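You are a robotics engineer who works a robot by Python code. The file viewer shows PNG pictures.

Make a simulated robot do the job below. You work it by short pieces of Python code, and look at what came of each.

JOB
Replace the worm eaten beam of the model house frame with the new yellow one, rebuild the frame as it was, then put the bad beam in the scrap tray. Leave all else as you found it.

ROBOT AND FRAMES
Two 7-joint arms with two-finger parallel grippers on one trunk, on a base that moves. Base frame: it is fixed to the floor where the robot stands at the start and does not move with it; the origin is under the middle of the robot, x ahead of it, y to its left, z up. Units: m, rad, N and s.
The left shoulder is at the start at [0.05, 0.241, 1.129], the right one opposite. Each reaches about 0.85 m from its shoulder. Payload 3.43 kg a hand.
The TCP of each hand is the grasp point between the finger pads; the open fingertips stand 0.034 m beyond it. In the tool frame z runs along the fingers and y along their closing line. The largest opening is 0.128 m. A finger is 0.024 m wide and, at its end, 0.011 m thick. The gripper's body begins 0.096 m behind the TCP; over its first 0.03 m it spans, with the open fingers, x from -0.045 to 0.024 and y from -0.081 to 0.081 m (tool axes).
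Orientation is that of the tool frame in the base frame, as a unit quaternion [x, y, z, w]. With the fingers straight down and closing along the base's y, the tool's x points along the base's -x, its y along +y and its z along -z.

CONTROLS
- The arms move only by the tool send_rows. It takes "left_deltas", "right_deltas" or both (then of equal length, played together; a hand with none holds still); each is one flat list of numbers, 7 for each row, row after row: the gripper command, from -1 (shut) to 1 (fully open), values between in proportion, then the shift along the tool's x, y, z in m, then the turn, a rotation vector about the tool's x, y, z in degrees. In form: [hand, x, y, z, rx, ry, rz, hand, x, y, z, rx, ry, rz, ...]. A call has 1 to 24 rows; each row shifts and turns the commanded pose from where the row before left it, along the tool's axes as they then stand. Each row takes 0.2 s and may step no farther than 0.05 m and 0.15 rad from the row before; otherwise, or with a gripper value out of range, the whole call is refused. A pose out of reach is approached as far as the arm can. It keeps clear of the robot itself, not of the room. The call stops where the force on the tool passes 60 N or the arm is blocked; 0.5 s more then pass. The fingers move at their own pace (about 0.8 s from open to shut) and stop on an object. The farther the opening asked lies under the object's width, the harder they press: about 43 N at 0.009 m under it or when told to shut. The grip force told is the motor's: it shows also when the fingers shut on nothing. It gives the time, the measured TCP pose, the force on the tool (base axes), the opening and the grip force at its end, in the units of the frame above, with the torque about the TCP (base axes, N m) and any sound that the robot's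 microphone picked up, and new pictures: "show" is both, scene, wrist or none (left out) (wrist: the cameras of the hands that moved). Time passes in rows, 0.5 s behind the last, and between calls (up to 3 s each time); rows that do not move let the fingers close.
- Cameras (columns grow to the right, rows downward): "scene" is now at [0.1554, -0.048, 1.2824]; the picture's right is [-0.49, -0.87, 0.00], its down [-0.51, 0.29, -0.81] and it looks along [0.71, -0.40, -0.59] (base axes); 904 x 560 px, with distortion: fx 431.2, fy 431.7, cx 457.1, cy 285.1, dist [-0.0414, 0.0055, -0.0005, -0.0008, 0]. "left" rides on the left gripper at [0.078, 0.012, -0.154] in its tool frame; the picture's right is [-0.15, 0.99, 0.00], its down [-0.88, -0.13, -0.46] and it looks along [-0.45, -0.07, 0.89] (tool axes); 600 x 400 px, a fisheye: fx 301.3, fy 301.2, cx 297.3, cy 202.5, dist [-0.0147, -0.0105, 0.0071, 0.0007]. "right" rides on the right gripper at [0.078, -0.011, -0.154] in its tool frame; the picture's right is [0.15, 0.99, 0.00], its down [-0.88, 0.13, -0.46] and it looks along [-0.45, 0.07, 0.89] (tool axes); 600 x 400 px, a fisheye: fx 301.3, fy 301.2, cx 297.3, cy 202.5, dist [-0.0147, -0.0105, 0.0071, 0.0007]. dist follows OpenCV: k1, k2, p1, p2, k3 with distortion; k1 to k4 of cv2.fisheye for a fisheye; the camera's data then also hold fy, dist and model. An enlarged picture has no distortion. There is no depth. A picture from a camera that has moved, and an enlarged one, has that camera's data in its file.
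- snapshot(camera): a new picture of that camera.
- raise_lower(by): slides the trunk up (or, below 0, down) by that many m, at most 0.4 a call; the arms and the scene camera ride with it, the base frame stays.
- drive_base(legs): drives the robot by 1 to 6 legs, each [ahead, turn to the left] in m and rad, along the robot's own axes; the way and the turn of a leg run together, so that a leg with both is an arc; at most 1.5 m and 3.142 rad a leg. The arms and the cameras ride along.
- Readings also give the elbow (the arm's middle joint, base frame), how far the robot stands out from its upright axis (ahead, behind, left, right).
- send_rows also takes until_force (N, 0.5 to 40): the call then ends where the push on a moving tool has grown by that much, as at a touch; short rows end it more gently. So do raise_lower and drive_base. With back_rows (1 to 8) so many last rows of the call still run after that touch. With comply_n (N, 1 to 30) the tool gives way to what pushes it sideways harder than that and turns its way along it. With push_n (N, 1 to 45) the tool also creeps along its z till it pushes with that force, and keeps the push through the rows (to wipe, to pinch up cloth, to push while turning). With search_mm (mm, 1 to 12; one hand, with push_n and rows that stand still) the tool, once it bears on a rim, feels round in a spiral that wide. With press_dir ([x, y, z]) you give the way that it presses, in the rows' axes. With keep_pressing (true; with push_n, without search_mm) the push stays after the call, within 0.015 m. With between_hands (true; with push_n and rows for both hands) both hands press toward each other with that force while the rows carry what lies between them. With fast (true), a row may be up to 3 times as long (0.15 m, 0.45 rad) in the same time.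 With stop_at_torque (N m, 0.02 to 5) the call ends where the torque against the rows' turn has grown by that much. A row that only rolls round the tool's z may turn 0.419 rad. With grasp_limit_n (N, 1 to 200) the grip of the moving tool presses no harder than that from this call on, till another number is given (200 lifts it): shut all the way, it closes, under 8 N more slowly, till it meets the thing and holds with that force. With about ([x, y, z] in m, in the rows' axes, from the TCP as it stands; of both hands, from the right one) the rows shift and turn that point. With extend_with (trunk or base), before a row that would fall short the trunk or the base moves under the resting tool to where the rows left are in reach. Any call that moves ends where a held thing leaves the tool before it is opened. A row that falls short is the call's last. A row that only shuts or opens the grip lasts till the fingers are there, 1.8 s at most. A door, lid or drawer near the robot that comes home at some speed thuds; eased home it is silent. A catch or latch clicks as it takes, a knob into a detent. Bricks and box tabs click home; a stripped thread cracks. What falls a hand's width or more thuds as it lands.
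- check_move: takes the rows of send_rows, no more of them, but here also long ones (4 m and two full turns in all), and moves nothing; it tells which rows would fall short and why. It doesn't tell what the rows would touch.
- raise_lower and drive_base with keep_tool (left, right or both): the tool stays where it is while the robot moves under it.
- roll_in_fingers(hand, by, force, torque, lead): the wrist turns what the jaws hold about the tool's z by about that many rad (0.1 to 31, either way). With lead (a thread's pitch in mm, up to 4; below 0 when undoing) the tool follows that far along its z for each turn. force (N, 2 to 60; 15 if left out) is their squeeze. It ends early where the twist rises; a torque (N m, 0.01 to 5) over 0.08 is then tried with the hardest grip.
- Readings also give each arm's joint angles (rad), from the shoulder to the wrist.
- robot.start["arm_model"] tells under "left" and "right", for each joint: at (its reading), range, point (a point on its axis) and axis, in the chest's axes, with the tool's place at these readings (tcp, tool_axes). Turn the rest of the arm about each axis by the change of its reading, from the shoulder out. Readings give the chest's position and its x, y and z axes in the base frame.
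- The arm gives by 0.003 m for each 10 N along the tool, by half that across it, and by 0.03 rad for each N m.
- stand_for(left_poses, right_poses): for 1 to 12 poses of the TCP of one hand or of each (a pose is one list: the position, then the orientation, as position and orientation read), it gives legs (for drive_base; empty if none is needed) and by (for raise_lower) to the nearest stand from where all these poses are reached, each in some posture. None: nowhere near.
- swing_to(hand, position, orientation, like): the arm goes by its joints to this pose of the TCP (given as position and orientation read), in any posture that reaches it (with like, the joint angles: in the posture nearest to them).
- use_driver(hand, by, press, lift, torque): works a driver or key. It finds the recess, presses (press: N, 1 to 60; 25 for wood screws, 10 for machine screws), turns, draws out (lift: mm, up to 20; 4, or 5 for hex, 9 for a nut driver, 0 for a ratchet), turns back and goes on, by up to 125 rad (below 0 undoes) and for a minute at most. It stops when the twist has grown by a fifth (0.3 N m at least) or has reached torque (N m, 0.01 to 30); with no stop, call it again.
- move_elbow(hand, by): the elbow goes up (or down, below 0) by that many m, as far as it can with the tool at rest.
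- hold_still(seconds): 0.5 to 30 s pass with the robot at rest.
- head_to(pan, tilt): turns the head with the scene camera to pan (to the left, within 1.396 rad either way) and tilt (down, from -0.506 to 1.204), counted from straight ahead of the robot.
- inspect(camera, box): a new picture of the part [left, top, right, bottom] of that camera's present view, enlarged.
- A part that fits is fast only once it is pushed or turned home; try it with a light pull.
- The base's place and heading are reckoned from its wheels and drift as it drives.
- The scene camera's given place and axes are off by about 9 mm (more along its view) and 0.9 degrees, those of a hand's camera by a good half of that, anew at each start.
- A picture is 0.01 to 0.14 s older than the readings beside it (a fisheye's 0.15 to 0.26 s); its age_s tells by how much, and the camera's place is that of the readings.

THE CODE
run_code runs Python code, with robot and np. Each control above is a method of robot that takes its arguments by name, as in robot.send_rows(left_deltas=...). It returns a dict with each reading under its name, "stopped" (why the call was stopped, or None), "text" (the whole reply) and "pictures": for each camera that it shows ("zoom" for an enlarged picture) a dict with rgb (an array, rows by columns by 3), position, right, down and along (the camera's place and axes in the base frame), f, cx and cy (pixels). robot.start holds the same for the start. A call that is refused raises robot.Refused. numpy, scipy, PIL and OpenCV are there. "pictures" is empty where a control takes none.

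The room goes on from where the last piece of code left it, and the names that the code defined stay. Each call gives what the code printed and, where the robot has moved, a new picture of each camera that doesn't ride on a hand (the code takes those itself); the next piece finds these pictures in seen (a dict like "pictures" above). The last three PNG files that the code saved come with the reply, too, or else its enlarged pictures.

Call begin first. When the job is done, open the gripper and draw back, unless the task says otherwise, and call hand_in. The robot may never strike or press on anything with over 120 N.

Request:
begin()

```text
The code runs in /workdir/runs/start0.
clock: 0.0
left_position: [0.4321, 0.0807, 1.178]
left_orientation: [-0.001, 1.0, -0.001, -0.001]
left_ft_force: [0.3, -0.1, 0.1]
left_moment: [0.02, -0.03, 0.03]
left_opening: 0.1282
left_grip_force: 0.1
left_joint angles: [2.154, 0.326, -1.48, 1.332, 2.072, -1.946, 1.131]
left_elbow: [0.2995, 0.3205, 1.2949]
right_position: [0.3049, -0.2134, 1.1009]
right_orientation: [0.0, 1.0, 0.001, 0.0]
right_ft_force: [-0.1, -0.3, 0.0]
right_moment: [0.05, -0.04, -0.01]
right_opening: 0.128
right_grip_force: 0.1
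right_joint angles: [-0.213, 2.379, 0.764, 2.135, -0.691, 1.457, -2.218]
right_elbow: [0.1119, -0.4472, 1.3521]
trunk travel left (down, up): [-0.3, 0.101]
robot x, y, heading: [0.004, -0.0, -0.006]
stands out: [0.479, 0.28, 0.386, 0.517]
chest position: [-0.001, -0.0008, 1.1288]
chest axes: [[1.0, 0.0, 0.0], [0.0, 1.0, 0.0], [0.0, 0.0, 1.0]]
head pan, tilt: [-0.511, 0.627]
at 0 s; pictures: scene
```

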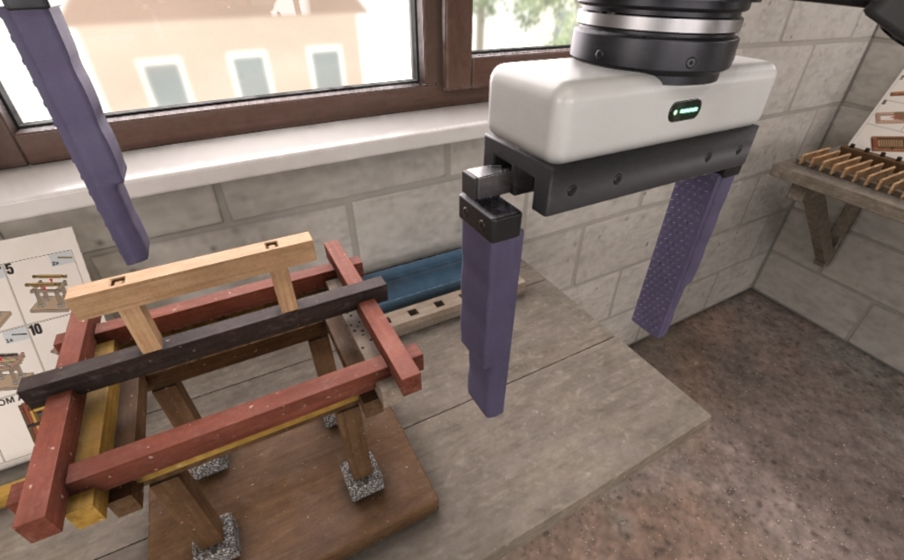

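```python
import numpy as np, cv2
from PIL import Image
print(robot.start.keys())
print(robot.start['arm_model'])
def save(p,name):
    Image.fromarray(p['rgb']).save(name)
for c in ['left','right']:
    r=robot.snapshot(camera=c)
    p=r['pictures'][c]
    print({k:v for k,v in p.items() if k!='rgb'})
    save(p,c+'.png')
r=robot.head_to(pan=0.0,tilt=0.7)
print(r['text'])
```

```text
dict_keys(['stopped', 'text', 'clock', 'left_position', 'left_orientation', 'left_ft_force', 'left_moment', 'left_opening', 'left_grip_force', 'left_joint angles', 'left_elbow', 'right_position', 'right_orientation', 'right_ft_force', 'right_moment', 'right_opening', 'right_grip_force', 'right_joint angles', 'right_elbow', 'trunk travel left (down, up)', 'robot x, y, heading', 'stands out', 'chest position', 'chest axes', 'head pan, tilt', 'pictures', 'arm_model'])
{'left': {'at': [2.15304, 0.3262, -1.48039, 1.33221, 2.07153, -1.94552, 1.13028], 'range': [[-1.15192, 2.96706], [-0.40143, 2.56563], [-2.56563, 2.56563], [0.03491, 2.51327], [-2.86234, 2.86234], [-2.00713, 2.00713], [-3.00197, 3.00197]], 'point': [[0.05, 0.1768, 0.0], [0.05, 0.2412, 0.0], [0.1236, 0.271, 0.0484], [0.2996, 0.3216, 0.1665], [0.3522, 0.2516, 0.2106], [0.4333, 0.08, 0.2855], [0.4333, 0.08, 0.2305]], 'axis': [[0.0, -1.0, 0.0], [-0.5499, 0.0, 0.8353], [-0.7912, -0.3204, -0.5209], [0.5718, -0.0855, -0.816], [-0.3978, 0.8409, -0.3668], [-0.9039, -0.4277, -0.0003], [-0.0006, 0.0007, 1.0]], 'slides': [False, False, False, False, False, False, False], 'tcp': [0.4335, 0.0799, 0.0495], 'tool_axes': [[-1.0, -0.0015, -0.0006], [-0.0015, 1.0, -0.0007], [0.0006, -0.0007, -1.0]]}, 'right': {'at': [-0.21345, 2.37923, 0.76498, 2.13367, -0.69115, 1.45805, -2.21901], 'range': [[-1.15192, 2.96706], [-0.40143, 2.56563], [-2.56563, 2.56563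], [0.03491, 2.51327], [-2.86234, 2.86234], [-2.00713, 2.00713], [-3.00197, 3.00197]], 'point': [[0.05, -0.1767, 0.0], [0.05, -0.2411, 0.0], [0.0643, -0.3054, 0.0657], [0.1136, -0.4452, 0.2254], [0.1824, -0.3755, 0.23], [0.3049, -0.2139, 0.2073], [0.3049, -0.2139, 0.1523]], 'axis': [[0.0, -1.0, 0.0], [-0.9773, 0.0, 0.2119], [0.1532, -0.6907, 0.7068], [-0.5712, 0.5217, 0.6337], [0.6001, 0.7921, -0.1112], [-0.797, 0.6039, 0.0003], [0.0005, 0.0012, -1.0]], 'slides': [False, False, False, False, False, False, False], 'tcp': [0.305, -0.2136, -0.0287], 'tool_axes': [[-1.0, 0.0002, -0.0005], [0.0002, 1.0, 0.0012], [0.0005, 0.0012, -1.0]]}}
{'position': array([0.3566, 0.0909, 1.3335]), 'right': array([ 0.144 ,  0.9895, -0.001 ]), 'down': array([ 0.8803, -0.1276,  0.4569]), 'along': array([ 0.452 , -0.0667, -0.8896]), 'f': 301.3, 'cx': 297.3, 'cy': 202.5, 'fy': 301.2, 'dist': array([-0.0147, -0.0105,  0.0071,  0.0007]), 'model': 'fisheye', 'age_s': 0.191}
{'position': array([ 0.2282, -0.2235,  1.2529]), 'right': array([-1.447e-01,  9.894e-01,  1.000e-04]), 'down': array([0.8795, 0.1286, 0.4582]), 'along': array([ 0.4534,  0.0664, -0.8888]), 'f': 301.3, 'cx': 297.3, 'cy': 202.5, 'fy': 301.2, 'dist': array([-0.0147, -0.0105,  0.0071,  0.0007]), 'model': 'fisheye', 'age_s': 0.223}
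clock: 1.3
left_position: [0.4321, 0.0807, 1.178]
left_orientation: [-0.001, 1.0, -0.001, -0.001]
left_ft_force: [0.6, 0.4, 0.0]
left_moment: [0.0, 0.01, 0.0]
left_opening: 0.1282
left_grip_force: 0.1
left_joint angles: [2.154, 0.326, -1.48, 1.332, 2.072, -1.946, 1.131]
left_elbow: [0.2995, 0.3205, 1.2949]
right_position: [0.3049, -0.2135, 1.1009]
right_orientation: [0.0, 1.0, 0.001, 0.0]
right_ft_force: [1.1, 0.7, 0.2]
right_moment: [0.03, -0.03, 0.01]
right_opening: 0.128
right_grip_force: 0.1
right_joint angles: [-0.213, 2.379, 0.764, 2.135, -0.691, 1.457, -2.218]
right_elbow: [0.1119, -0.4472, 1.3521]
trunk travel left (down, up): [-0.3, 0.101]
robot x, y, heading: [0.004, -0.0, -0.006]
stands out: [0.479, 0.28, 0.386, 0.517]
chest position: [-0.001, -0.0008, 1.1289]
chest axes: [[1.0, 0.0, 0.0], [0.0, 1.0, 0.0], [0.0, 0.0, 1.0]]
head pan, tilt: [0.0, 0.7]
at 1 s; pictures: scene, left.png, right.png
```

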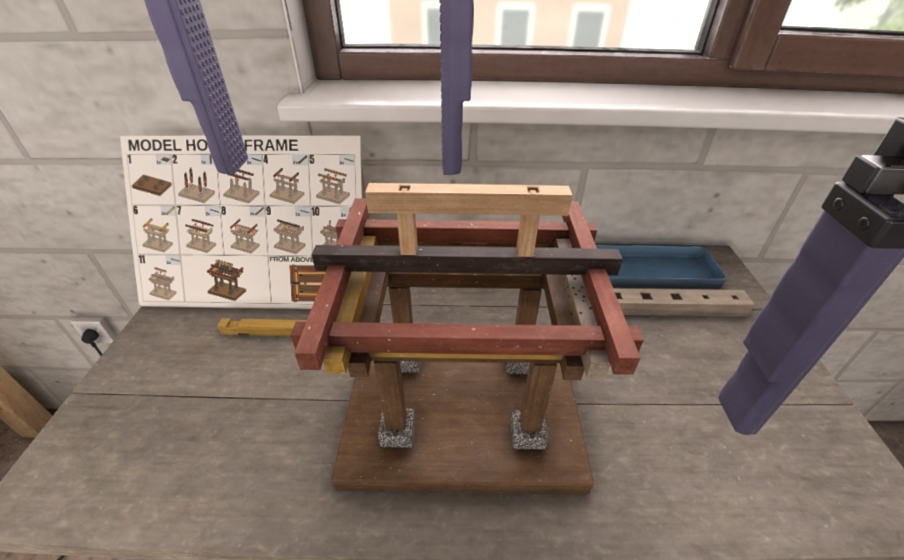

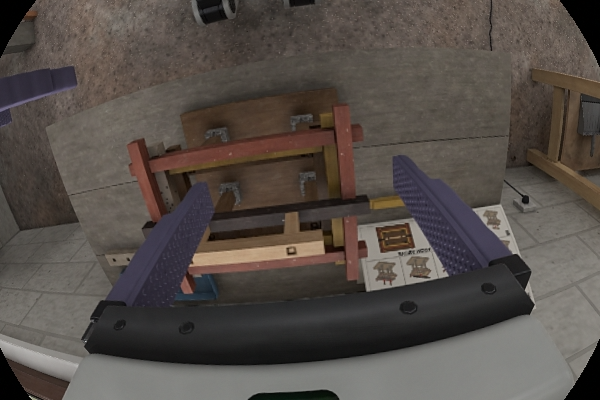

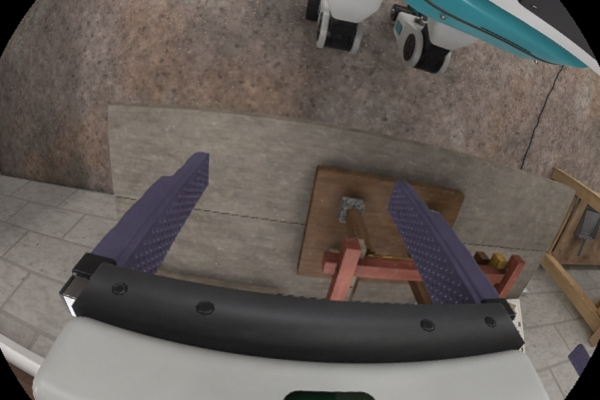

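```python
r=robot.inspect(camera='scene',box=[110,125,380,315]); save(r['pictures']['zoom'],'a.png'); print(r['pictures']['zoom']['rgb'].shape)
r=robot.inspect(camera='scene',box=[280,160,660,400]); save(r['pictures']['zoom'],'b.png')
r=robot.inspect(camera='scene',box=[520,200,780,390]); save(r['pictures']['zoom'],'c.png')
print({k:v for k,v in r['pictures']['zoom'].items() if k!='rgb'})
print({k:v for k,v in seen['scene'].items() if k!='rgb'})
```

```text
(564, 904, 3)
{'position': array([ 1.6470e-01, -1.0000e-04,  1.2753e+00]), 'right': array([-8.e-04, -1.e+00,  0.e+00]), 'down': array([-6.442e-01,  5.000e-04, -7.649e-01]), 'along': array([ 7.649e-01, -6.000e-04, -6.442e-01]), 'f': 1249.4, 'cx': -120.0, 'cy': 251.9, 'age_s': 0.12}
{'position': array([ 1.6470e-01, -1.0000e-04,  1.2753e+00]), 'right': array([-8.e-04, -1.e+00,  0.e+00]), 'down': array([-6.442e-01,  5.000e-04, -7.649e-01]), 'along': array([ 7.649e-01, -6.000e-04, -6.442e-01]), 'f': 431.2, 'cx': 457.1, 'cy': 285.1, 'fy': 431.7, 'dist': array([-0.0414,  0.0055, -0.0005, -0.0008,  0.    ]), 'model': 'radial', 'age_s': 0.12}
at 1 s; pictures: a.png, b.png, c.png
```

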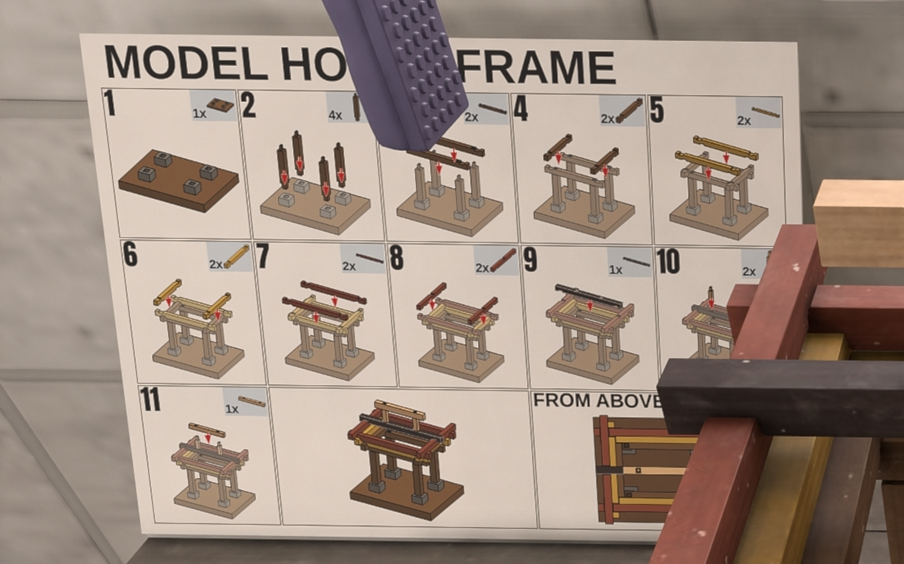

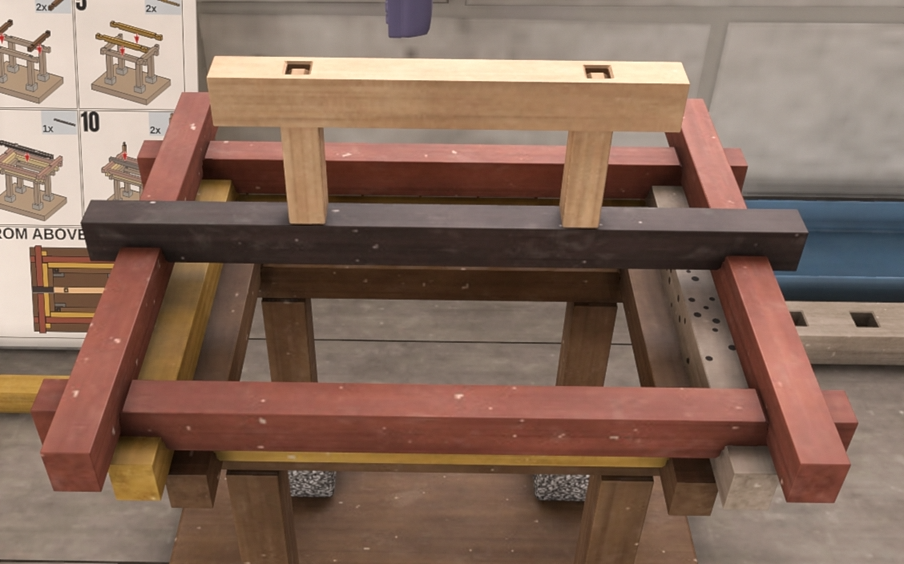

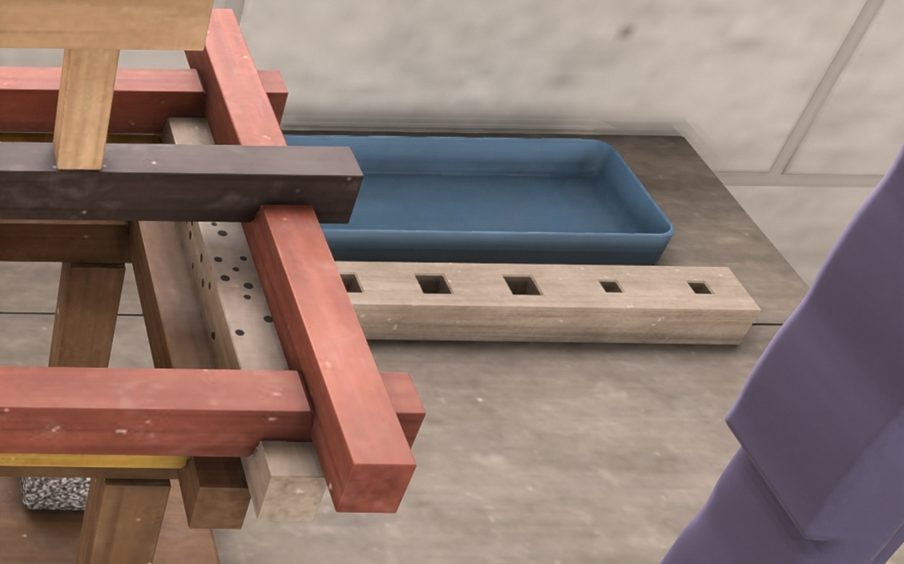

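```python
import time
r=robot.inspect(camera='scene',box=[130,200,260,260]); save(r['pictures']['zoom'],'a.png')
r=robot.inspect(camera='scene',box=[220,195,350,260]); save(r['pictures']['zoom'],'b.png')
r=robot.inspect(camera='scene',box=[200,290,380,390]); save(r['pictures']['zoom'],'c.png')
```

```text
at 1 s; pictures: a.png, b.png, c.png
```

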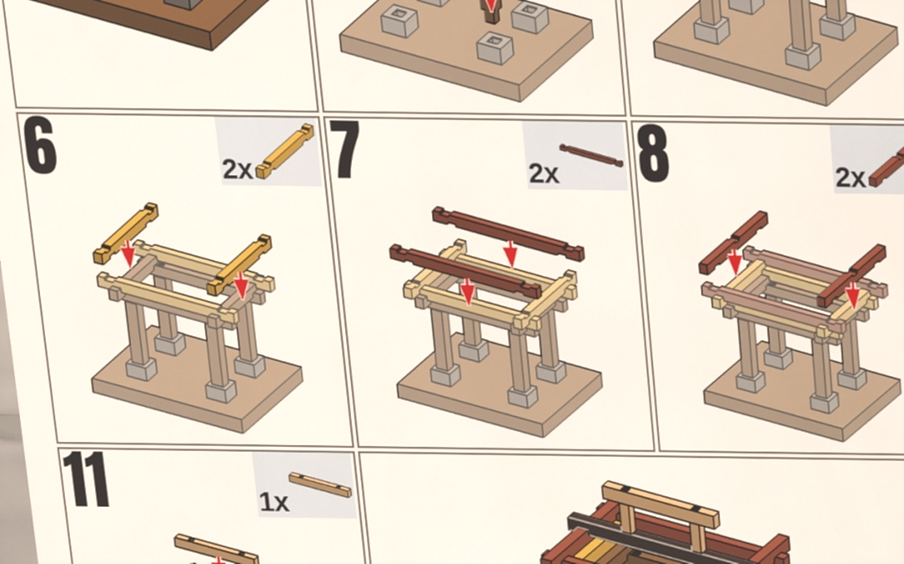

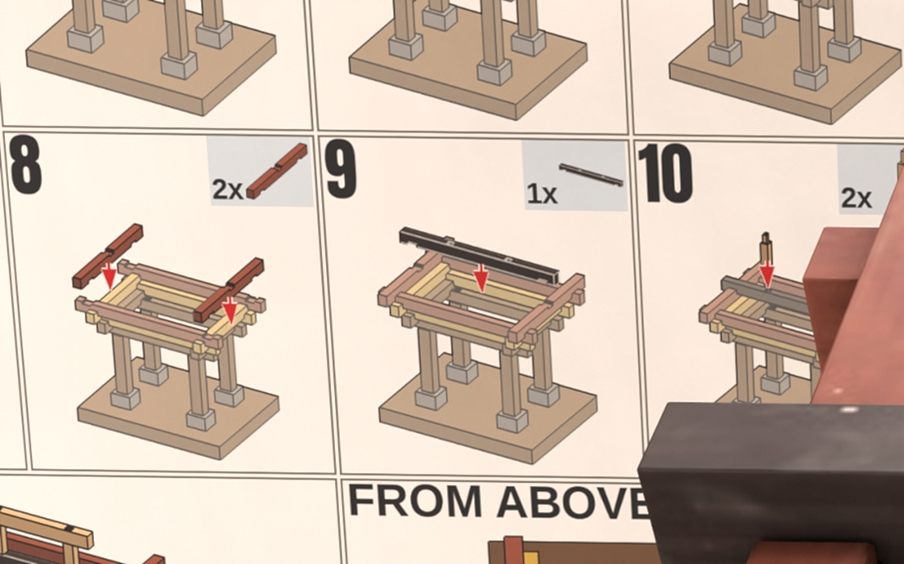

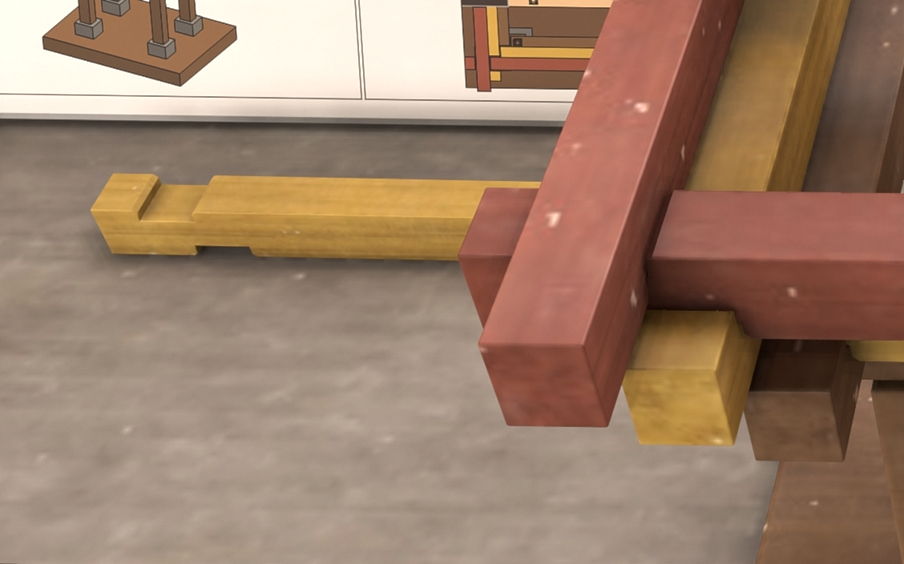

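```python
lib = r'''
import numpy as np, cv2, pickle
from PIL import Image, ImageDraw
from scipy.spatial.transform import Rotation as Rot
np.set_printoptions(precision=4,suppress=True,linewidth=160)
def save(p,name):
    Image.fromarray(p['rgb'] if isinstance(p,dict) else p).save(name)
def camR(p):
    M=np.array([p['right'],p['down'],p['along']],float).T
    u,s,vt=np.linalg.svd(M); return u@vt
def ray(p,uv):
    u,v=uv
    K=np.array([[p['f'],0,p['cx']],[0,p.get('fy',p['f']),p['cy']],[0,0,1.]])
    pt=np.array([[[u,v]]],float)
    if p.get('model')=='fisheye': n=cv2.fisheye.undistortPoints(pt,K,np.array(p['dist'],float))[0,0]
    elif p.get('model')=='radial': n=cv2.undistortPoints(pt,K,np.array(p['dist'],float))[0,0]
    else: n=np.array([(u-p['cx'])/p['f'],(v-p['cy'])/p['f']])
    d=camR(p)@np.array([n[0],n[1],1.]); return np.array(p['position'],float),d/np.linalg.norm(d)
def proj(p,X):
    X=np.atleast_2d(np.array(X,float)); c=(X-np.array(p['position']))@camR(p)
    K=np.array([[p['f'],0,p['cx']],[0,p.get('fy',p['f']),p['cy']],[0,0,1.]])
    if p.get('model')=='fisheye':
        return cv2.fisheye.projectPoints(c[None],np.zeros(3),np.zeros(3),K,np.array(p['dist'],float))[0][0]
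    if p.get('model')=='radial':
        return cv2.projectPoints(c,np.zeros(3),np.zeros(3),K,np.array(p['dist'],float))[0][:,0]
    return np.stack([p['cx']+p['f']*c[:,0]/c[:,2],p['cy']+p['f']*c[:,1]/c[:,2]],1)
def tri(obs):
    A=np.zeros((3,3));b=np.zeros(3);rs=[ray(p,uv) for p,uv in obs]
    for o,d in rs:
        M=np.eye(3)-np.outer(d,d);A+=M;b+=M@o
    X=np.linalg.solve(A,b)
    return X,[round(float(np.linalg.norm(np.cross(X-o,d))),4) for o,d in rs]
def onz(p,uv,z):
    o,d=ray(p,uv); return o+d*(z-o[2])/d[2]
'''
open('lib.py','w').write(lib); exec(lib)
S0=seen['scene']
r=robot.inspect(camera='scene',box=[280,160,660,400]); Zs=r['pictures']['zoom']
r=robot.inspect(camera='left',box=[110,80,400,310]); Zl=r['pictures']['zoom']; save(Zl,'a.png')
print({k:v for k,v in Zl.items() if k!='rgb'},Zl['rgb'].shape)
print(r.keys())
r=robot.inspect(camera='right',box=[280,150,540,320]); Zr=r['pictures']['zoom']; save(Zr,'b.png')
```

```text
{'position': array([0.3566, 0.0909, 1.3335]), 'right': array([ 0.144 ,  0.9895, -0.001 ]), 'down': array([ 0.8803, -0.1277,  0.4569]), 'along': array([ 0.452 , -0.0667, -0.8896]), 'f': 517.3, 'cx': 403.6, 'cy': 318.1, 'age_s': 0.201} (600, 600, 3)
dict_keys(['stopped', 'text', '1.72 times; it has an f, cx and cy of its own', 'pictures'])
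at 1 s; pictures: a.png, b.png
```

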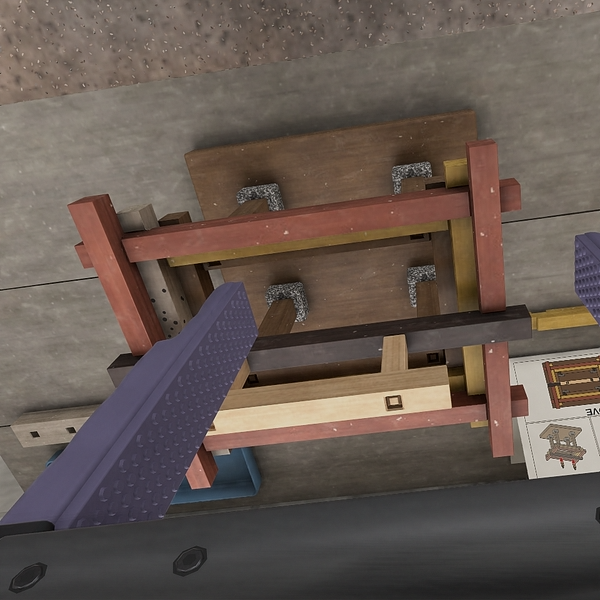

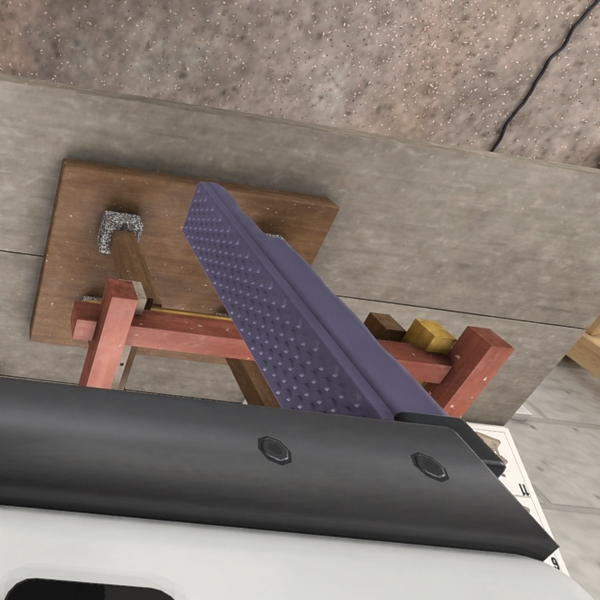

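```python
for n,o in dict(rl_out=[(Zs,(42,456)),(Zl,(497,143)),(Zr,(514,349))],rl_in=[(Zs,(98,456)),(Zl,(471,146)),(Zr,(490,343))],
  rr_in=[(Zs,(797,464)),(Zl,(94,199)),(Zr,(138,299))],rr_out=[(Zs,(850,464)),(Zl,(68,204)),(Zr,(105,296))],
  ridge_n=[(Zs,(208,77)),(Zl,(449,386))],ridge_f=[(Zs,(213,57)),(Zl,(451,408))],
  blk_n=[(Zs,(81,223)),(Zl,(531,317))],blk_f=[(Zs,(90,201)),(Zl,(532,338))],
  rl_far=[(Zs,(181,93)),(Zl,(513,455))],
  base_l=[(S0,(333,481)),(Zl,(475,111)),(Zr,(339,207))],base_r=[(S0,(593,484)),(Zl,(185,154)),(Zr,(64,160))]).items():
    print(n,*tri(o))
L0=robot.snapshot(camera='left')['pictures']['left']
R0=robot.snapshot(camera='right')['pictures']['right']
```

```text
rl_out [0.4145 0.1425 0.9881] [0.0021, 0.0017, 0.0017]
rl_in [0.414  0.1242 0.9871] [0.0034, 0.0023, 0.0024]
rr_in [ 0.4086 -0.1304  0.9913] [0.0085, 0.0058, 0.0042]
rr_out [ 0.4104 -0.151   0.989 ] [0.0084, 0.0056, 0.0039]
ridge_n [0.5372 0.0896 1.0771] [0.0026, 0.0026]
ridge_f [0.5523 0.0894 1.0785] [0.0023, 0.0023]
blk_n [0.5362 0.1557 1.0046] [0.0007, 0.0007]
blk_f [0.5535 0.1559 1.0048] [0.0007, 0.0007]
rl_far [0.6713 0.1369 0.9965] [0.0019, 0.0019]
base_l [0.419  0.1574 0.7455] [0.0047, 0.0031, 0.0031]
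base_r [ 0.4138 -0.1638  0.7437] [0.0069, 0.0067, 0.0059]
at 1 s; pictures: none, as the robot has not moved
```

```python
zt=0.725
for n,uv in dict(tl_far=(141,308),tr_far=(724,247),newL=(219,323),newLb=(224,333),rackR=(753,303),trayRn=(725,280),trayRf=(706,248),tl=(0,483),tr=(903,465)).items():
    print(n,onz(S0,uv,zt+(0.02 if n in('newL','rackR','trayRn','trayRf') else 0)))
for n,uv in dict(near_r=(108,104),near_l=(555,166)).items(): print(n,onz(R0,uv,zt))
for n,uv in dict(near_r=(47,127),near_l=(510,55)).items(): print(n,onz(L0,uv,zt))
print(tri([(R0,(108,104)),(L0,(47,127))]))
print(tri([(R0,(557,166)),(L0,(510,55))]))
r=robot.head_to(pan=0,tilt=1.2)
print(repr(r['left_orientation']),repr(r['left_position']))
```

```text
tl_far [0.7508 0.5995 0.725 ]
tr_far [ 0.9505 -0.6028  0.725 ]
newL [0.6918 0.4153 0.745 ]
newLb [0.6869 0.4115 0.725 ]
rackR [ 0.7421 -0.5497  0.745 ]
trayRn [ 0.8093 -0.5284  0.745 ]
trayRf [ 0.918  -0.5388  0.745 ]
tl [0.412  0.6037 0.725 ]
tr [ 0.435  -0.6115  0.725 ]
near_r [ 0.3327 -0.5912  0.725 ]
near_l [0.3011 0.4436 0.725 ]
near_r [ 0.3435 -0.5875  0.725 ]
near_l [0.3548 0.5909 0.725 ]
(array([ 0.3402, -0.6095,  0.7024]), [0.0035, 0.0035])
(array([0.3477, 0.8547, 0.4077]), [0.0065, 0.0065])
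[-0.001, 1.0, -0.001, -0.001] [0.4321, 0.0807, 1.178]
at 3 s; pictures: scene
```

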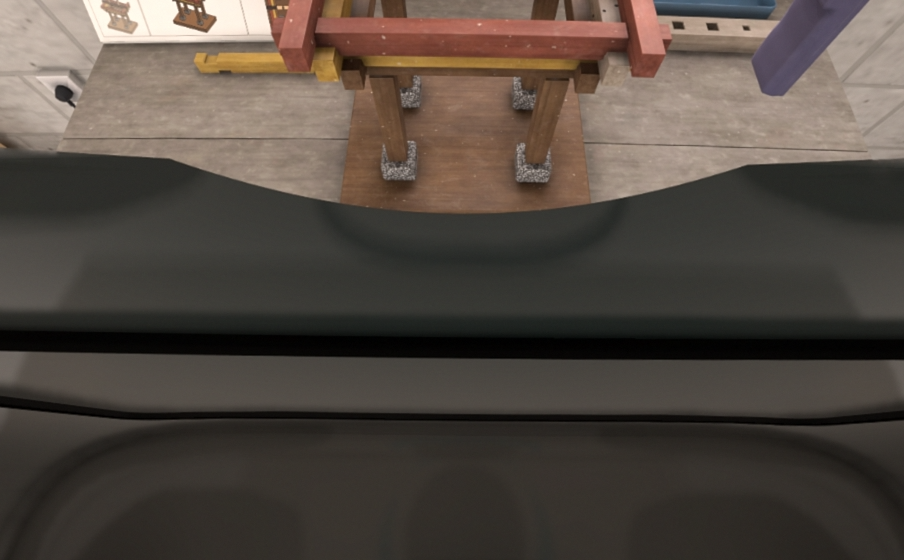

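```python
lib2 = r'''
RD0=np.diag([-1.,1,-1])
def Rd(yaw=0,pitch=0,roll=0):
    # yaw about base z; pitch/roll about the tool's y/x (degrees)
    return Rot.from_euler('z',yaw,degrees=True).as_matrix()@RD0@Rot.from_euler('y',pitch,degrees=True).as_matrix()@Rot.from_euler('x',roll,degrees=True).as_matrix()
ST={}
def upd(r):
    for k,v in r.items():
        if k not in('pictures',): ST[k]=v
    return r
def pose(h):
    return np.array(ST[h+'_position'],float),Rot.from_quat(ST[h+'_orientation']).as_matrix()
GR={'left':1.0,'right':1.0}
def mkrows(p0,R0,p1,R1,g,step=0.03,astep=0.1,nmin=1):
    rv=Rot.from_matrix(R0.T@R1).as_rotvec()
    n=int(max(nmin,np.ceil(np.linalg.norm(p1-p0)/step),np.ceil(np.linalg.norm(rv)/astep)))
    rows=[];R=R0.copy();dR=Rot.from_rotvec(rv/n).as_matrix()
    for i in range(n):
        rows.append([g,*(R.T@((p1-p0)/n)),*np.degrees(rv/n)]);R=R@dR
    return rows
def flat(rows): return [float(x) for r in rows for x in r]
def brief(h):
    p,R=pose(h); e=Rot.from_matrix(R@RD0.T).as_euler('zyx',degrees=True)
    return f"{h} p={p} zyx={np.round(e,2)} F={ST[h+'_ft_force']} M={ST[h+'_moment']} open={ST[h+'_opening']} gf={ST[h+'_grip_force']} stop={ST['stopped']}"
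def send(h,rows,**kw):
    for i in range(0,len(rows),24):
        r=upd(robot.send_rows(**{h+'_deltas':flat(rows[i:i+24])},**kw))
        if r['stopped']: print('STOPPED',r['stopped']);break
    return r
def move(h,p=None,R=None,g=None,step=0.03,astep=0.1,v=True,**kw):
    p0,R0=pose(h)
    p=p0 if p is None else np.array(p,float); R=R0 if R is None else R
    if g is not None: GR[h]=g
    r=send(h,mkrows(p0,R0,p,R,GR[h],step,astep),**kw)
    if v: print(brief(h))
    return r
def chk(h,p,R,via=None):
    p0,R0=pose(h);rows=[]
    for (pp,RR) in (via or [])+[(p,R)]:
        pp=np.array(pp,float);rows+=mkrows(p0,R0,pp,RR,GR[h],0.12,0.4);p0,R0=pp,RR
    return robot.check_move(**{h+'_deltas':flat(rows)})['text']
def snap(c): return robot.snapshot(camera=c)['pictures'][c]
def zoom(c,box): return robot.inspect(camera=c,box=[int(round(b)) for b in box])['pictures']['zoom']
'''
open('lib2.py','w').write(lib2); exec(lib2)
upd(robot.head_to(pan=0,tilt=0.75))
print(chk('left',[0.40,0.28,1.18],Rd(0,25)))
print(Rd(0,25))
```

```text
left hand would fall short: row 2 (row 2: joint 3, 6 at its end (1 is at the shoulder); short by 0.005 m and 0.017 rad; another posture of the arm reaches the last pose; with extend_with the robot looks for a place from which the rows are in reach)
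[[-0.9063  0.     -0.4226]
 [ 0.      1.      0.    ]
 [ 0.4226  0.     -0.9063]]
at 4 s; pictures: scene
```

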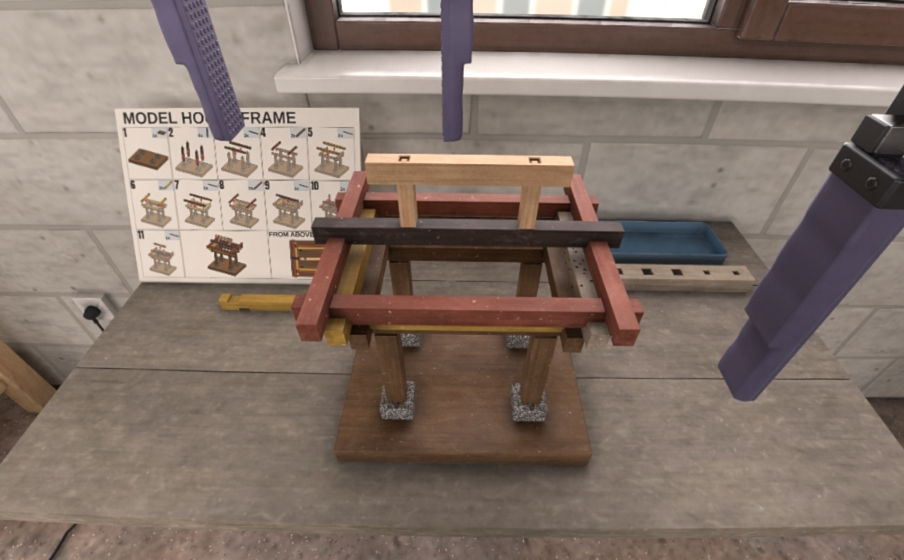

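```python
lib3 = r'''
from scipy.optimize import least_squares
AM=robot.start['arm_model']
def fk(h,q,full=False):
    m=AM[h];R=np.eye(3);t=np.zeros(3);pts=[];axs=[]
    for i in range(7):
        a=np.array(m['axis'][i]);a=a/np.linalg.norm(a);c=np.array(m['point'][i])
        pts.append(R@c+t);axs.append(R@a)
        Ri=Rot.from_rotvec(a*(q[i]-m['at'][i])).as_matrix()
        t=R@(c-Ri@c)+t;R=R@Ri
    p=R@np.array(m['tcp'])+t;Rt=R@np.array(m['tool_axes']).T
    return (p,Rt,np.array(pts),np.array(axs)) if full else (p,Rt)
def ik(h,p,R,q0,chest,iters=60):
    rg=np.array(AM[h]['range']);mid=rg.mean(1);half=(rg[:,1]-rg[:,0])/2
    q=np.array(q0,float);p=np.array(p)-chest
    for it in range(iters):
        pp,RR,pts,axs=fk(h,q,True)
        e=np.r_[p-pp,0.3*Rot.from_matrix(R@RR.T).as_rotvec()]
        J=np.r_[np.cross(axs,pp-pts).T,0.3*axs.T]
        Jp=J.T@np.linalg.inv(J@J.T+1e-4*np.eye(6))
        u=(q-mid)/half
        dq=Jp@e+((np.eye(7)-np.linalg.pinv(J)@J)@(-0.3*u**5) if it<iters-8 else 0)
        dq*=min(1,0.4/max(1e-9,np.abs(dq).max()))
        q=np.clip(q+dq,rg[:,0],rg[:,1])
    pp,RR,pts,axs=fk(h,q,True)
    err=np.linalg.norm(np.r_[p-pp,0.3*Rot.from_matrix(R@RR.T).as_rotvec()])
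    return q,err,np.minimum(q-rg[:,0],rg[:,1]-q).min(),pts[3]+chest
def ikall(h,p,R,chest,n=14,seed=0):
    rs=np.random.RandomState(seed);rg=np.array(AM[h]['range']);out=[]
    for i in range(n):
        s=ik(h,p,R,rg[:,0]+(rg[:,1]-rg[:,0])*rs.rand(7),chest)
        if s[1]<1e-3 and not any(np.abs(s[0]-o[0]).max()<0.4 for o in out): out.append(s)
    return sorted(out,key=lambda s:-s[2])
'''
open('lib3.py','w').write(lib3); exec(lib3)
ch=np.array([0.12,0,1.129])
t0=time.time()
for h,p,yaw in [('right',[0.543,-0.005,1.02],90),('right',[0.543,-0.005,1.02],-90),('right',[0.543,-0.12,0.98],0),('right',[0.645,0,1.0],90),('right',[0.44,0,1.0],90),('right',[0.5,-0.35,0.76],90),('right',[0.5,-0.35,0.76],0),('right',[0.543,0,1.16],90)]:
    print(h,p,yaw)
    for s in ikall(h,p,Rd(yaw),ch,10): print('   ',np.round(s[0],2),round(s[2],2),np.round(s[3],2))
print(time.time()-t0)
```

```text
right [0.543, -0.005, 1.02] 90
    [ 2.27  0.14 -2.04  1.57 -0.85  1.3   2.73] 0.27 [ 0.41 -0.27  1.32]
right [0.543, -0.005, 1.02] -90
    [ 2.03  0.22 -1.74  1.57 -1.12  1.52 -0.27] 0.49 [ 0.45 -0.29  1.26]
    [ 2.12  0.2  -1.85  1.57  2.11 -1.44  2.83] 0.17 [ 0.44 -0.28  1.29]
right [0.543, -0.12, 0.98] 0
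    [ 1.93  0.59 -1.73  1.84 -1.27  1.54 -1.92] 0.47 [ 0.42 -0.4   1.22]
right [0.645, 0, 1.0] 90
    [ 1.96  0.05 -1.88  1.08 -1.09  1.52  2.53] 0.45 [ 0.46 -0.24  1.24]
right [0.44, 0, 1.0] 90
    [ 2.6   0.05 -2.18  1.94 -0.57  0.98  2.79] 0.21 [ 0.34 -0.24  1.39]
    [ 1.83  0.25 -1.46  1.94 -1.27  1.64 -3.  ] 0.01 [ 0.46 -0.3   1.21]
right [0.5, -0.35, 0.76] 90
    [ 1.1   1.26 -1.47  1.96 -1.84  1.31  2.31] 0.55 [ 0.27 -0.53  1.08]
    [ 0.67  1.2  -0.96  1.96  1.21 -1.46 -0.88] 0.55 [ 0.26 -0.52  1.04]
    [ 0.61  1.18 -0.88  1.96 -1.95  1.49  2.25] 0.52 [ 0.26 -0.52  1.03]
right [0.5, -0.35, 0.76] 0
    [ 1.16  1.26 -1.54  1.96 -1.83  1.29 -2.4 ] 0.55 [ 0.28 -0.53  1.08]
    [ 0.64  1.19 -0.92  1.96 -1.94  1.47 -2.46] 0.54 [ 0.26 -0.52  1.03]
    [ 1.88 -0.38  2.42  1.96  1.54  0.8   1.7 ] 0.02 [ 0.45 -0.14  1.21]
right [0.543, 0, 1.16] 90
    [ 2.43  0.08 -1.94  1.25 -0.69  1.64  2.6 ] 0.37 [ 0.38 -0.25  1.36]
5.369554042816162
at 4 s; pictures: none, as the robot has not moved
```

```python
ch=np.array(ST['chest position'])
for h,p in [('left',[0.42,0.30,1.12]),('right',[0.42,-0.30,1.12])]:
    for s in ikall(h,p,Rd(0),ch,12): print(h,'   ',np.round(s[0],2),round(s[2],2),np.round(s[3],2))
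print(chk('left',[0.42,0.30,1.15],Rd(0)))
print(chk('right',[0.36,-0.32,1.1],Rd(0)))
```

```text
left     [-0.51  2.31  0.84  1.67  2.22 -1.67  0.62] 0.25 [0.17 0.46 1.32]
left     [ 2.26  0.95 -1.76  1.67 -1.13  1.9  -2.38] 0.11 [0.2  0.48 1.25]
right     [-0.51  2.32  0.84  1.67  2.22 -1.67  0.62] 0.25 [ 0.17 -0.46  1.32]
right     [ 2.26  0.94 -1.76  1.67 -1.13  1.9  -2.38] 0.11 [ 0.2  -0.48  1.25]
every row is in reach
every row is in reach
at 4 s; pictures: scene
```

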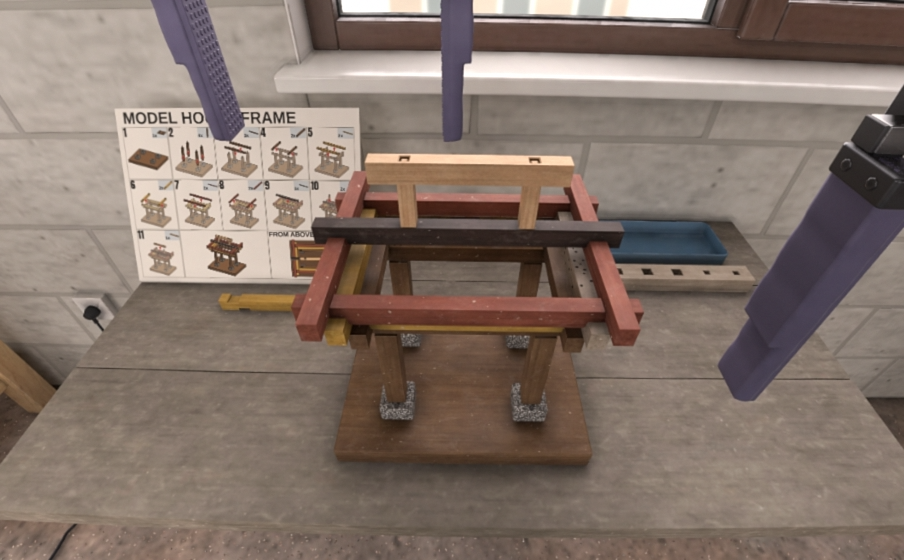

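```python
move('left',[0.42,0.30,1.15],Rd(0))
move('right',[0.36,-0.32,1.1],Rd(0))
print(chk('right',[0.34,-0.32,1.05],Rd(0,25)))
print(ST['text'])
```

```text
left p=[0.4201 0.3    1.1487] zyx=[ 0.    0.   -0.11] F=[0.0, 0.3, -0.2] M=[0.04, 0.02, 0.02] open=0.1282 gf=0.0 stop=None
right p=[ 0.3597 -0.3177  1.0973] zyx=[-0.    0.11  0.34] F=[0.4, 0.4, 0.3] M=[-0.03, -0.02, 0.01] open=0.128 gf=0.0 stop=None
every row is in reach
clock: 7.2
left_position: [0.42, 0.2997, 1.1491]
left_orientation: [-0.001, 1.0, 0.0, 0.0]
left_ft_force: [-0.2, -0.1, 0.1]
left_moment: [0.04, -0.02, 0.03]
left_opening: 0.1282
left_grip_force: 0.1
left_joint angles: [2.381, 0.895, -1.859, 1.599, 2.084, -1.908, 0.721]
left_elbow: [0.1964, 0.47, 1.2754]
right_position: [0.3597, -0.3177, 1.0973]
right_orientation: [0.0, 1.0, 0.003, -0.001]
right_ft_force: [0.4, 0.4, 0.3]
right_moment: [-0.03, -0.02, 0.01]
right_opening: 0.128
right_grip_force: 0.0
right_joint angles: [-0.241, 2.187, 0.611, 1.939, -0.901, 1.609, -2.494]
right_elbow: [0.1124, -0.486, 1.3103]
right joints allow a turn about the tool's z of: [5.76, -0.524]
trunk travel left (down, up): [-0.3, 0.101]
robot x, y, heading: [0.004, -0.0, -0.006]
stands out: [0.468, 0.28, 0.54, 0.562]
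chest position: [-0.0007, 0.0002, 1.1297]
chest axes: [[1.0, 0.0, 0.0], [0.0, 1.0, -0.0001], [0.0, 0.0001, 1.0]]
head pan, tilt: [0.0, 0.749]
at 7 s; pictures: scene
```

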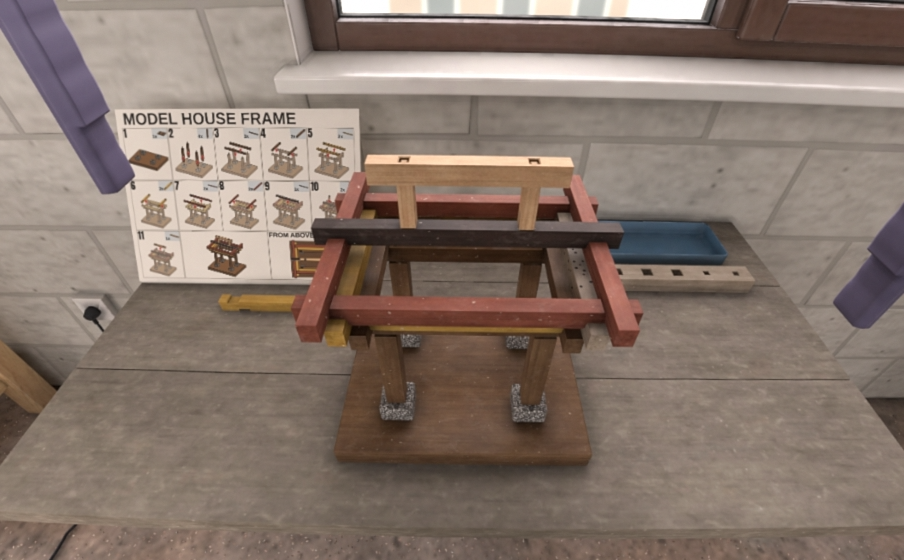

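```python
move('right',[0.34,-0.32,1.05],Rd(0,25))
upd(robot.hold_still(seconds=0.5)); print(brief('right'))
R1=snap('right'); save(R1,'a.png')
L1=snap('left'); save(L1,'b.png')
```

```text
right p=[ 0.3389 -0.3228  1.0524] zyx=[ 0.05 24.71 -0.25] F=[0.2, -0.7, -0.3] M=[0.01, -0.02, -0.03] open=0.128 gf=0.0 stop=None
right p=[ 0.3391 -0.3227  1.0524] zyx=[ 0.05 24.6  -0.25] F=[1.0, -2.1, 0.5] M=[-0.02, 0.02, -0.01] open=0.128 gf=0.0 stop=None
at 9 s; pictures: scene, a.png, b.png
```

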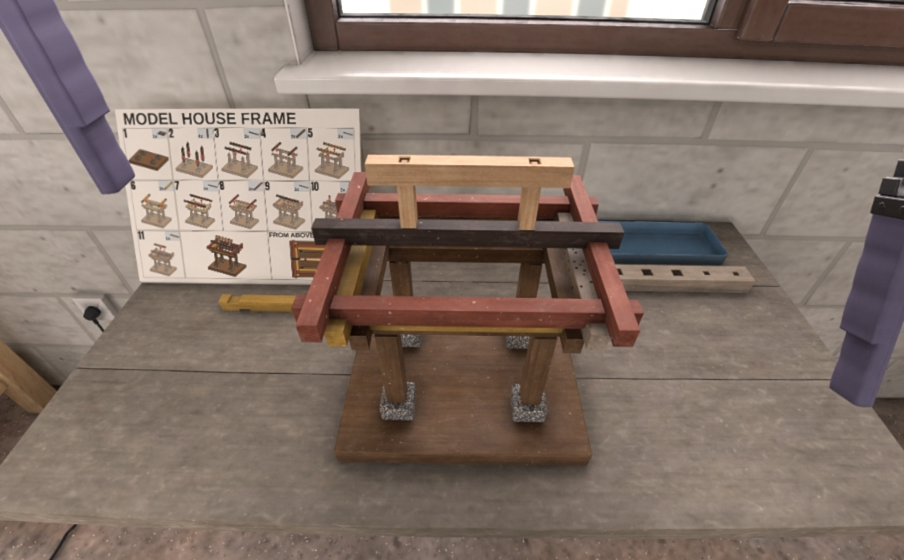

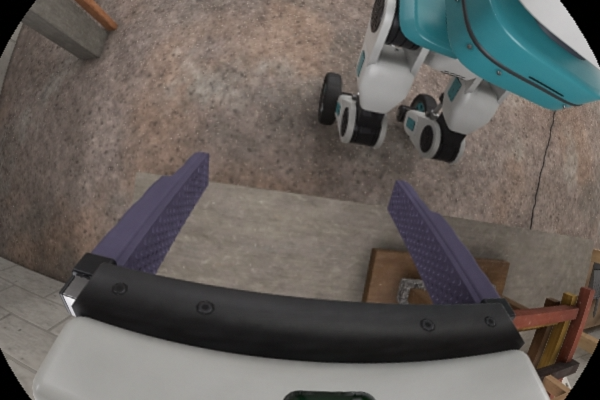

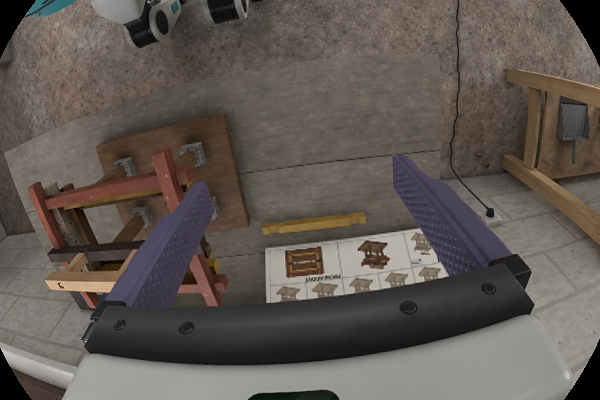

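```python
print(tri([(R1,(362,135)),(L1,(145,36))]), tri([(R1,(448,150)),(L1,(228,14))]))
print(tri([(R1,(362,135)),(R0,(340,40))]), tri([(R1,(448,150)),(R0,(430,60))]))
for y in (0,-0.05,0.05):
    o,d=ray(R1,(565,107)); print(o+d*(y-o[1])/d[1])
    o,d=ray(R1,(490,82)); print(o+d*(y-o[1])/d[1])
for i in range(3):
    r=upd(robot.hold_still(seconds=1.0)); print(brief('right')); print(brief('left'))
print(r['text'])
```

```text
(array([ 0.1575, -0.1314,  0.423 ]), [0.0008, 0.0008]) (array([0.1604, 0.1402, 0.4353]), [0.01, 0.01])
(array([ 0.1471, -0.1152,  0.3689]), [0.0034, 0.0034]) (array([0.1483, 0.1425, 0.4312]), [0.0012, 0.0012])
[ 0.179  -0.      0.9863]
[0.0946 0.     0.8151]
[ 0.2022 -0.05    1.0218]
[ 0.1304 -0.05    0.8762]
[0.1559 0.05   0.9508]
[0.0588 0.05   0.7539]
right p=[ 0.3391 -0.3228  1.0524] zyx=[ 0.05 24.6  -0.25] F=[0.3, 0.0, 0.0] M=[0.01, -0.01, -0.01] open=0.128 gf=0.0 stop=None
left p=[0.42   0.2996 1.1491] zyx=[ 0.11 -0.   -0.11] F=[-0.6, 0.1, -0.3] M=[-0.01, 0.03, -0.02] open=0.1282 gf=0.1 stop=None
right p=[ 0.3391 -0.3228  1.0524] zyx=[ 0.05 24.6  -0.25] F=[-0.4, -0.5, -0.4] M=[-0.03, -0.01, -0.02] open=0.128 gf=0.0 stop=None
left p=[0.42   0.2996 1.1491] zyx=[ 0.11 -0.   -0.11] F=[0.3, -1.0, 0.1] M=[0.03, -0.02, 0.04] open=0.1282 gf=0.0 stop=None
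right p=[ 0.3391 -0.3228  1.0524] zyx=[ 0.05 24.6  -0.25] F=[0.4, -0.7, -0.4] M=[0.0, 0.0, 0.02] open=0.128 gf=0.1 stop=None
left p=[0.42   0.2996 1.1491] zyx=[ 0.11 -0.   -0.11] F=[0.7, -0.1, 0.3] M=[-0.01, -0.01, -0.01] open=0.1282 gf=0.0 stop=None
clock: 12.1
left_position: [0.42, 0.2996, 1.1491]
left_orientation: [-0.001, 1.0, -0.001, 0.0]
left_ft_force: [0.7, -0.1, 0.3]
left_mean force: [0.04, -0.12, 0.02]
left_moment: [-0.01, -0.01, -0.01]
left_opening: 0.1282
left_grip_force: 0.0
left_joint angles: [2.381, 0.895, -1.859, 1.599, 2.084, -1.908, 0.721]
left_elbow: [0.1964, 0.47, 1.2754]
right_position: [0.3391, -0.3228, 1.0524]
right_orientation: [0.0, 0.977, -0.002, -0.213]
right_ft_force: [0.4, -0.7, -0.4]
right_mean force: [-0.04, -0.24, -0.16]
right_moment: [0.0, 0.0, 0.02]
right_opening: 0.128
right_grip_force: 0.1
right_joint angles: [-0.522, 2.323, 0.572, 1.765, -0.74, 1.752, -2.604]
right_elbow: [0.1722, -0.4593, 1.314]
trunk travel left (down, up): [-0.3, 0.101]
robot x, y, heading: [0.004, -0.0, -0.006]
stands out: [0.494, 0.28, 0.539, 0.535]
chest position: [-0.0007, 0.0001, 1.1297]
chest axes: [[1.0, 0.0, 0.0], [0.0, 1.0, 0.0], [0.0, 0.0, 1.0]]
head pan, tilt: [0.0, 0.749]
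at 12 s; pictures: scene
```

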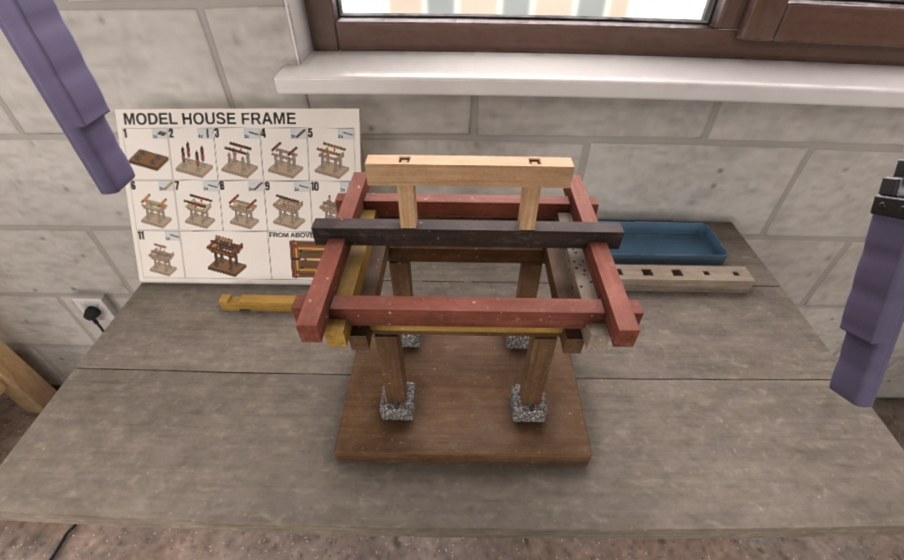

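```python
move('right',[0.38,-0.33,1.10],Rd(0))
r=upd(robot.drive_base(legs=[[0.10,0.0]])); print(r['text'])
```

```text
right p=[ 0.3793 -0.3305  1.1005] zyx=[ 0.    0.23 -0.11] F=[-1.0, 0.3, 0.2] M=[0.01, 0.02, 0.0] open=0.128 gf=0.0 stop=None
clock: 14.9
left_position: [0.5185, 0.2991, 1.1484]
left_orientation: [0.0, 1.0, -0.001, 0.0]
left_ft_force: [0.1, 0.8, -1.0]
left_moment: [0.03, 0.03, 0.0]
left_opening: 0.1282
left_grip_force: 0.0
left_joint angles: [2.381, 0.895, -1.859, 1.6, 2.084, -1.908, 0.723]
left_elbow: [0.2974, 0.4708, 1.2782]
right_position: [0.4785, -0.3302, 1.0991]
right_orientation: [0.001, 1.0, -0.001, -0.002]
right_ft_force: [1.2, 0.1, 0.4]
right_moment: [-0.01, 0.02, 0.0]
right_opening: 0.128
right_grip_force: 0.1
right_joint angles: [-0.293, 2.22, 0.614, 1.848, -0.913, 1.614, -2.555]
right_elbow: [0.2189, -0.4806, 1.3119]
trunk travel left (down, up): [-0.301, 0.1]
robot x, y, heading: [0.0971, 0.0003, 0.0]
stands out: [0.468, 0.28, 0.54, 0.556]
chest position: [0.0989, -0.0015, 1.1288]
chest axes: [[1.0, -0.0016, -0.0003], [0.0016, 1.0, 0.0], [0.0003, 0.0, 1.0]]
head pan, tilt: [0.0, 0.749]
at 15 s; pictures: scene
```

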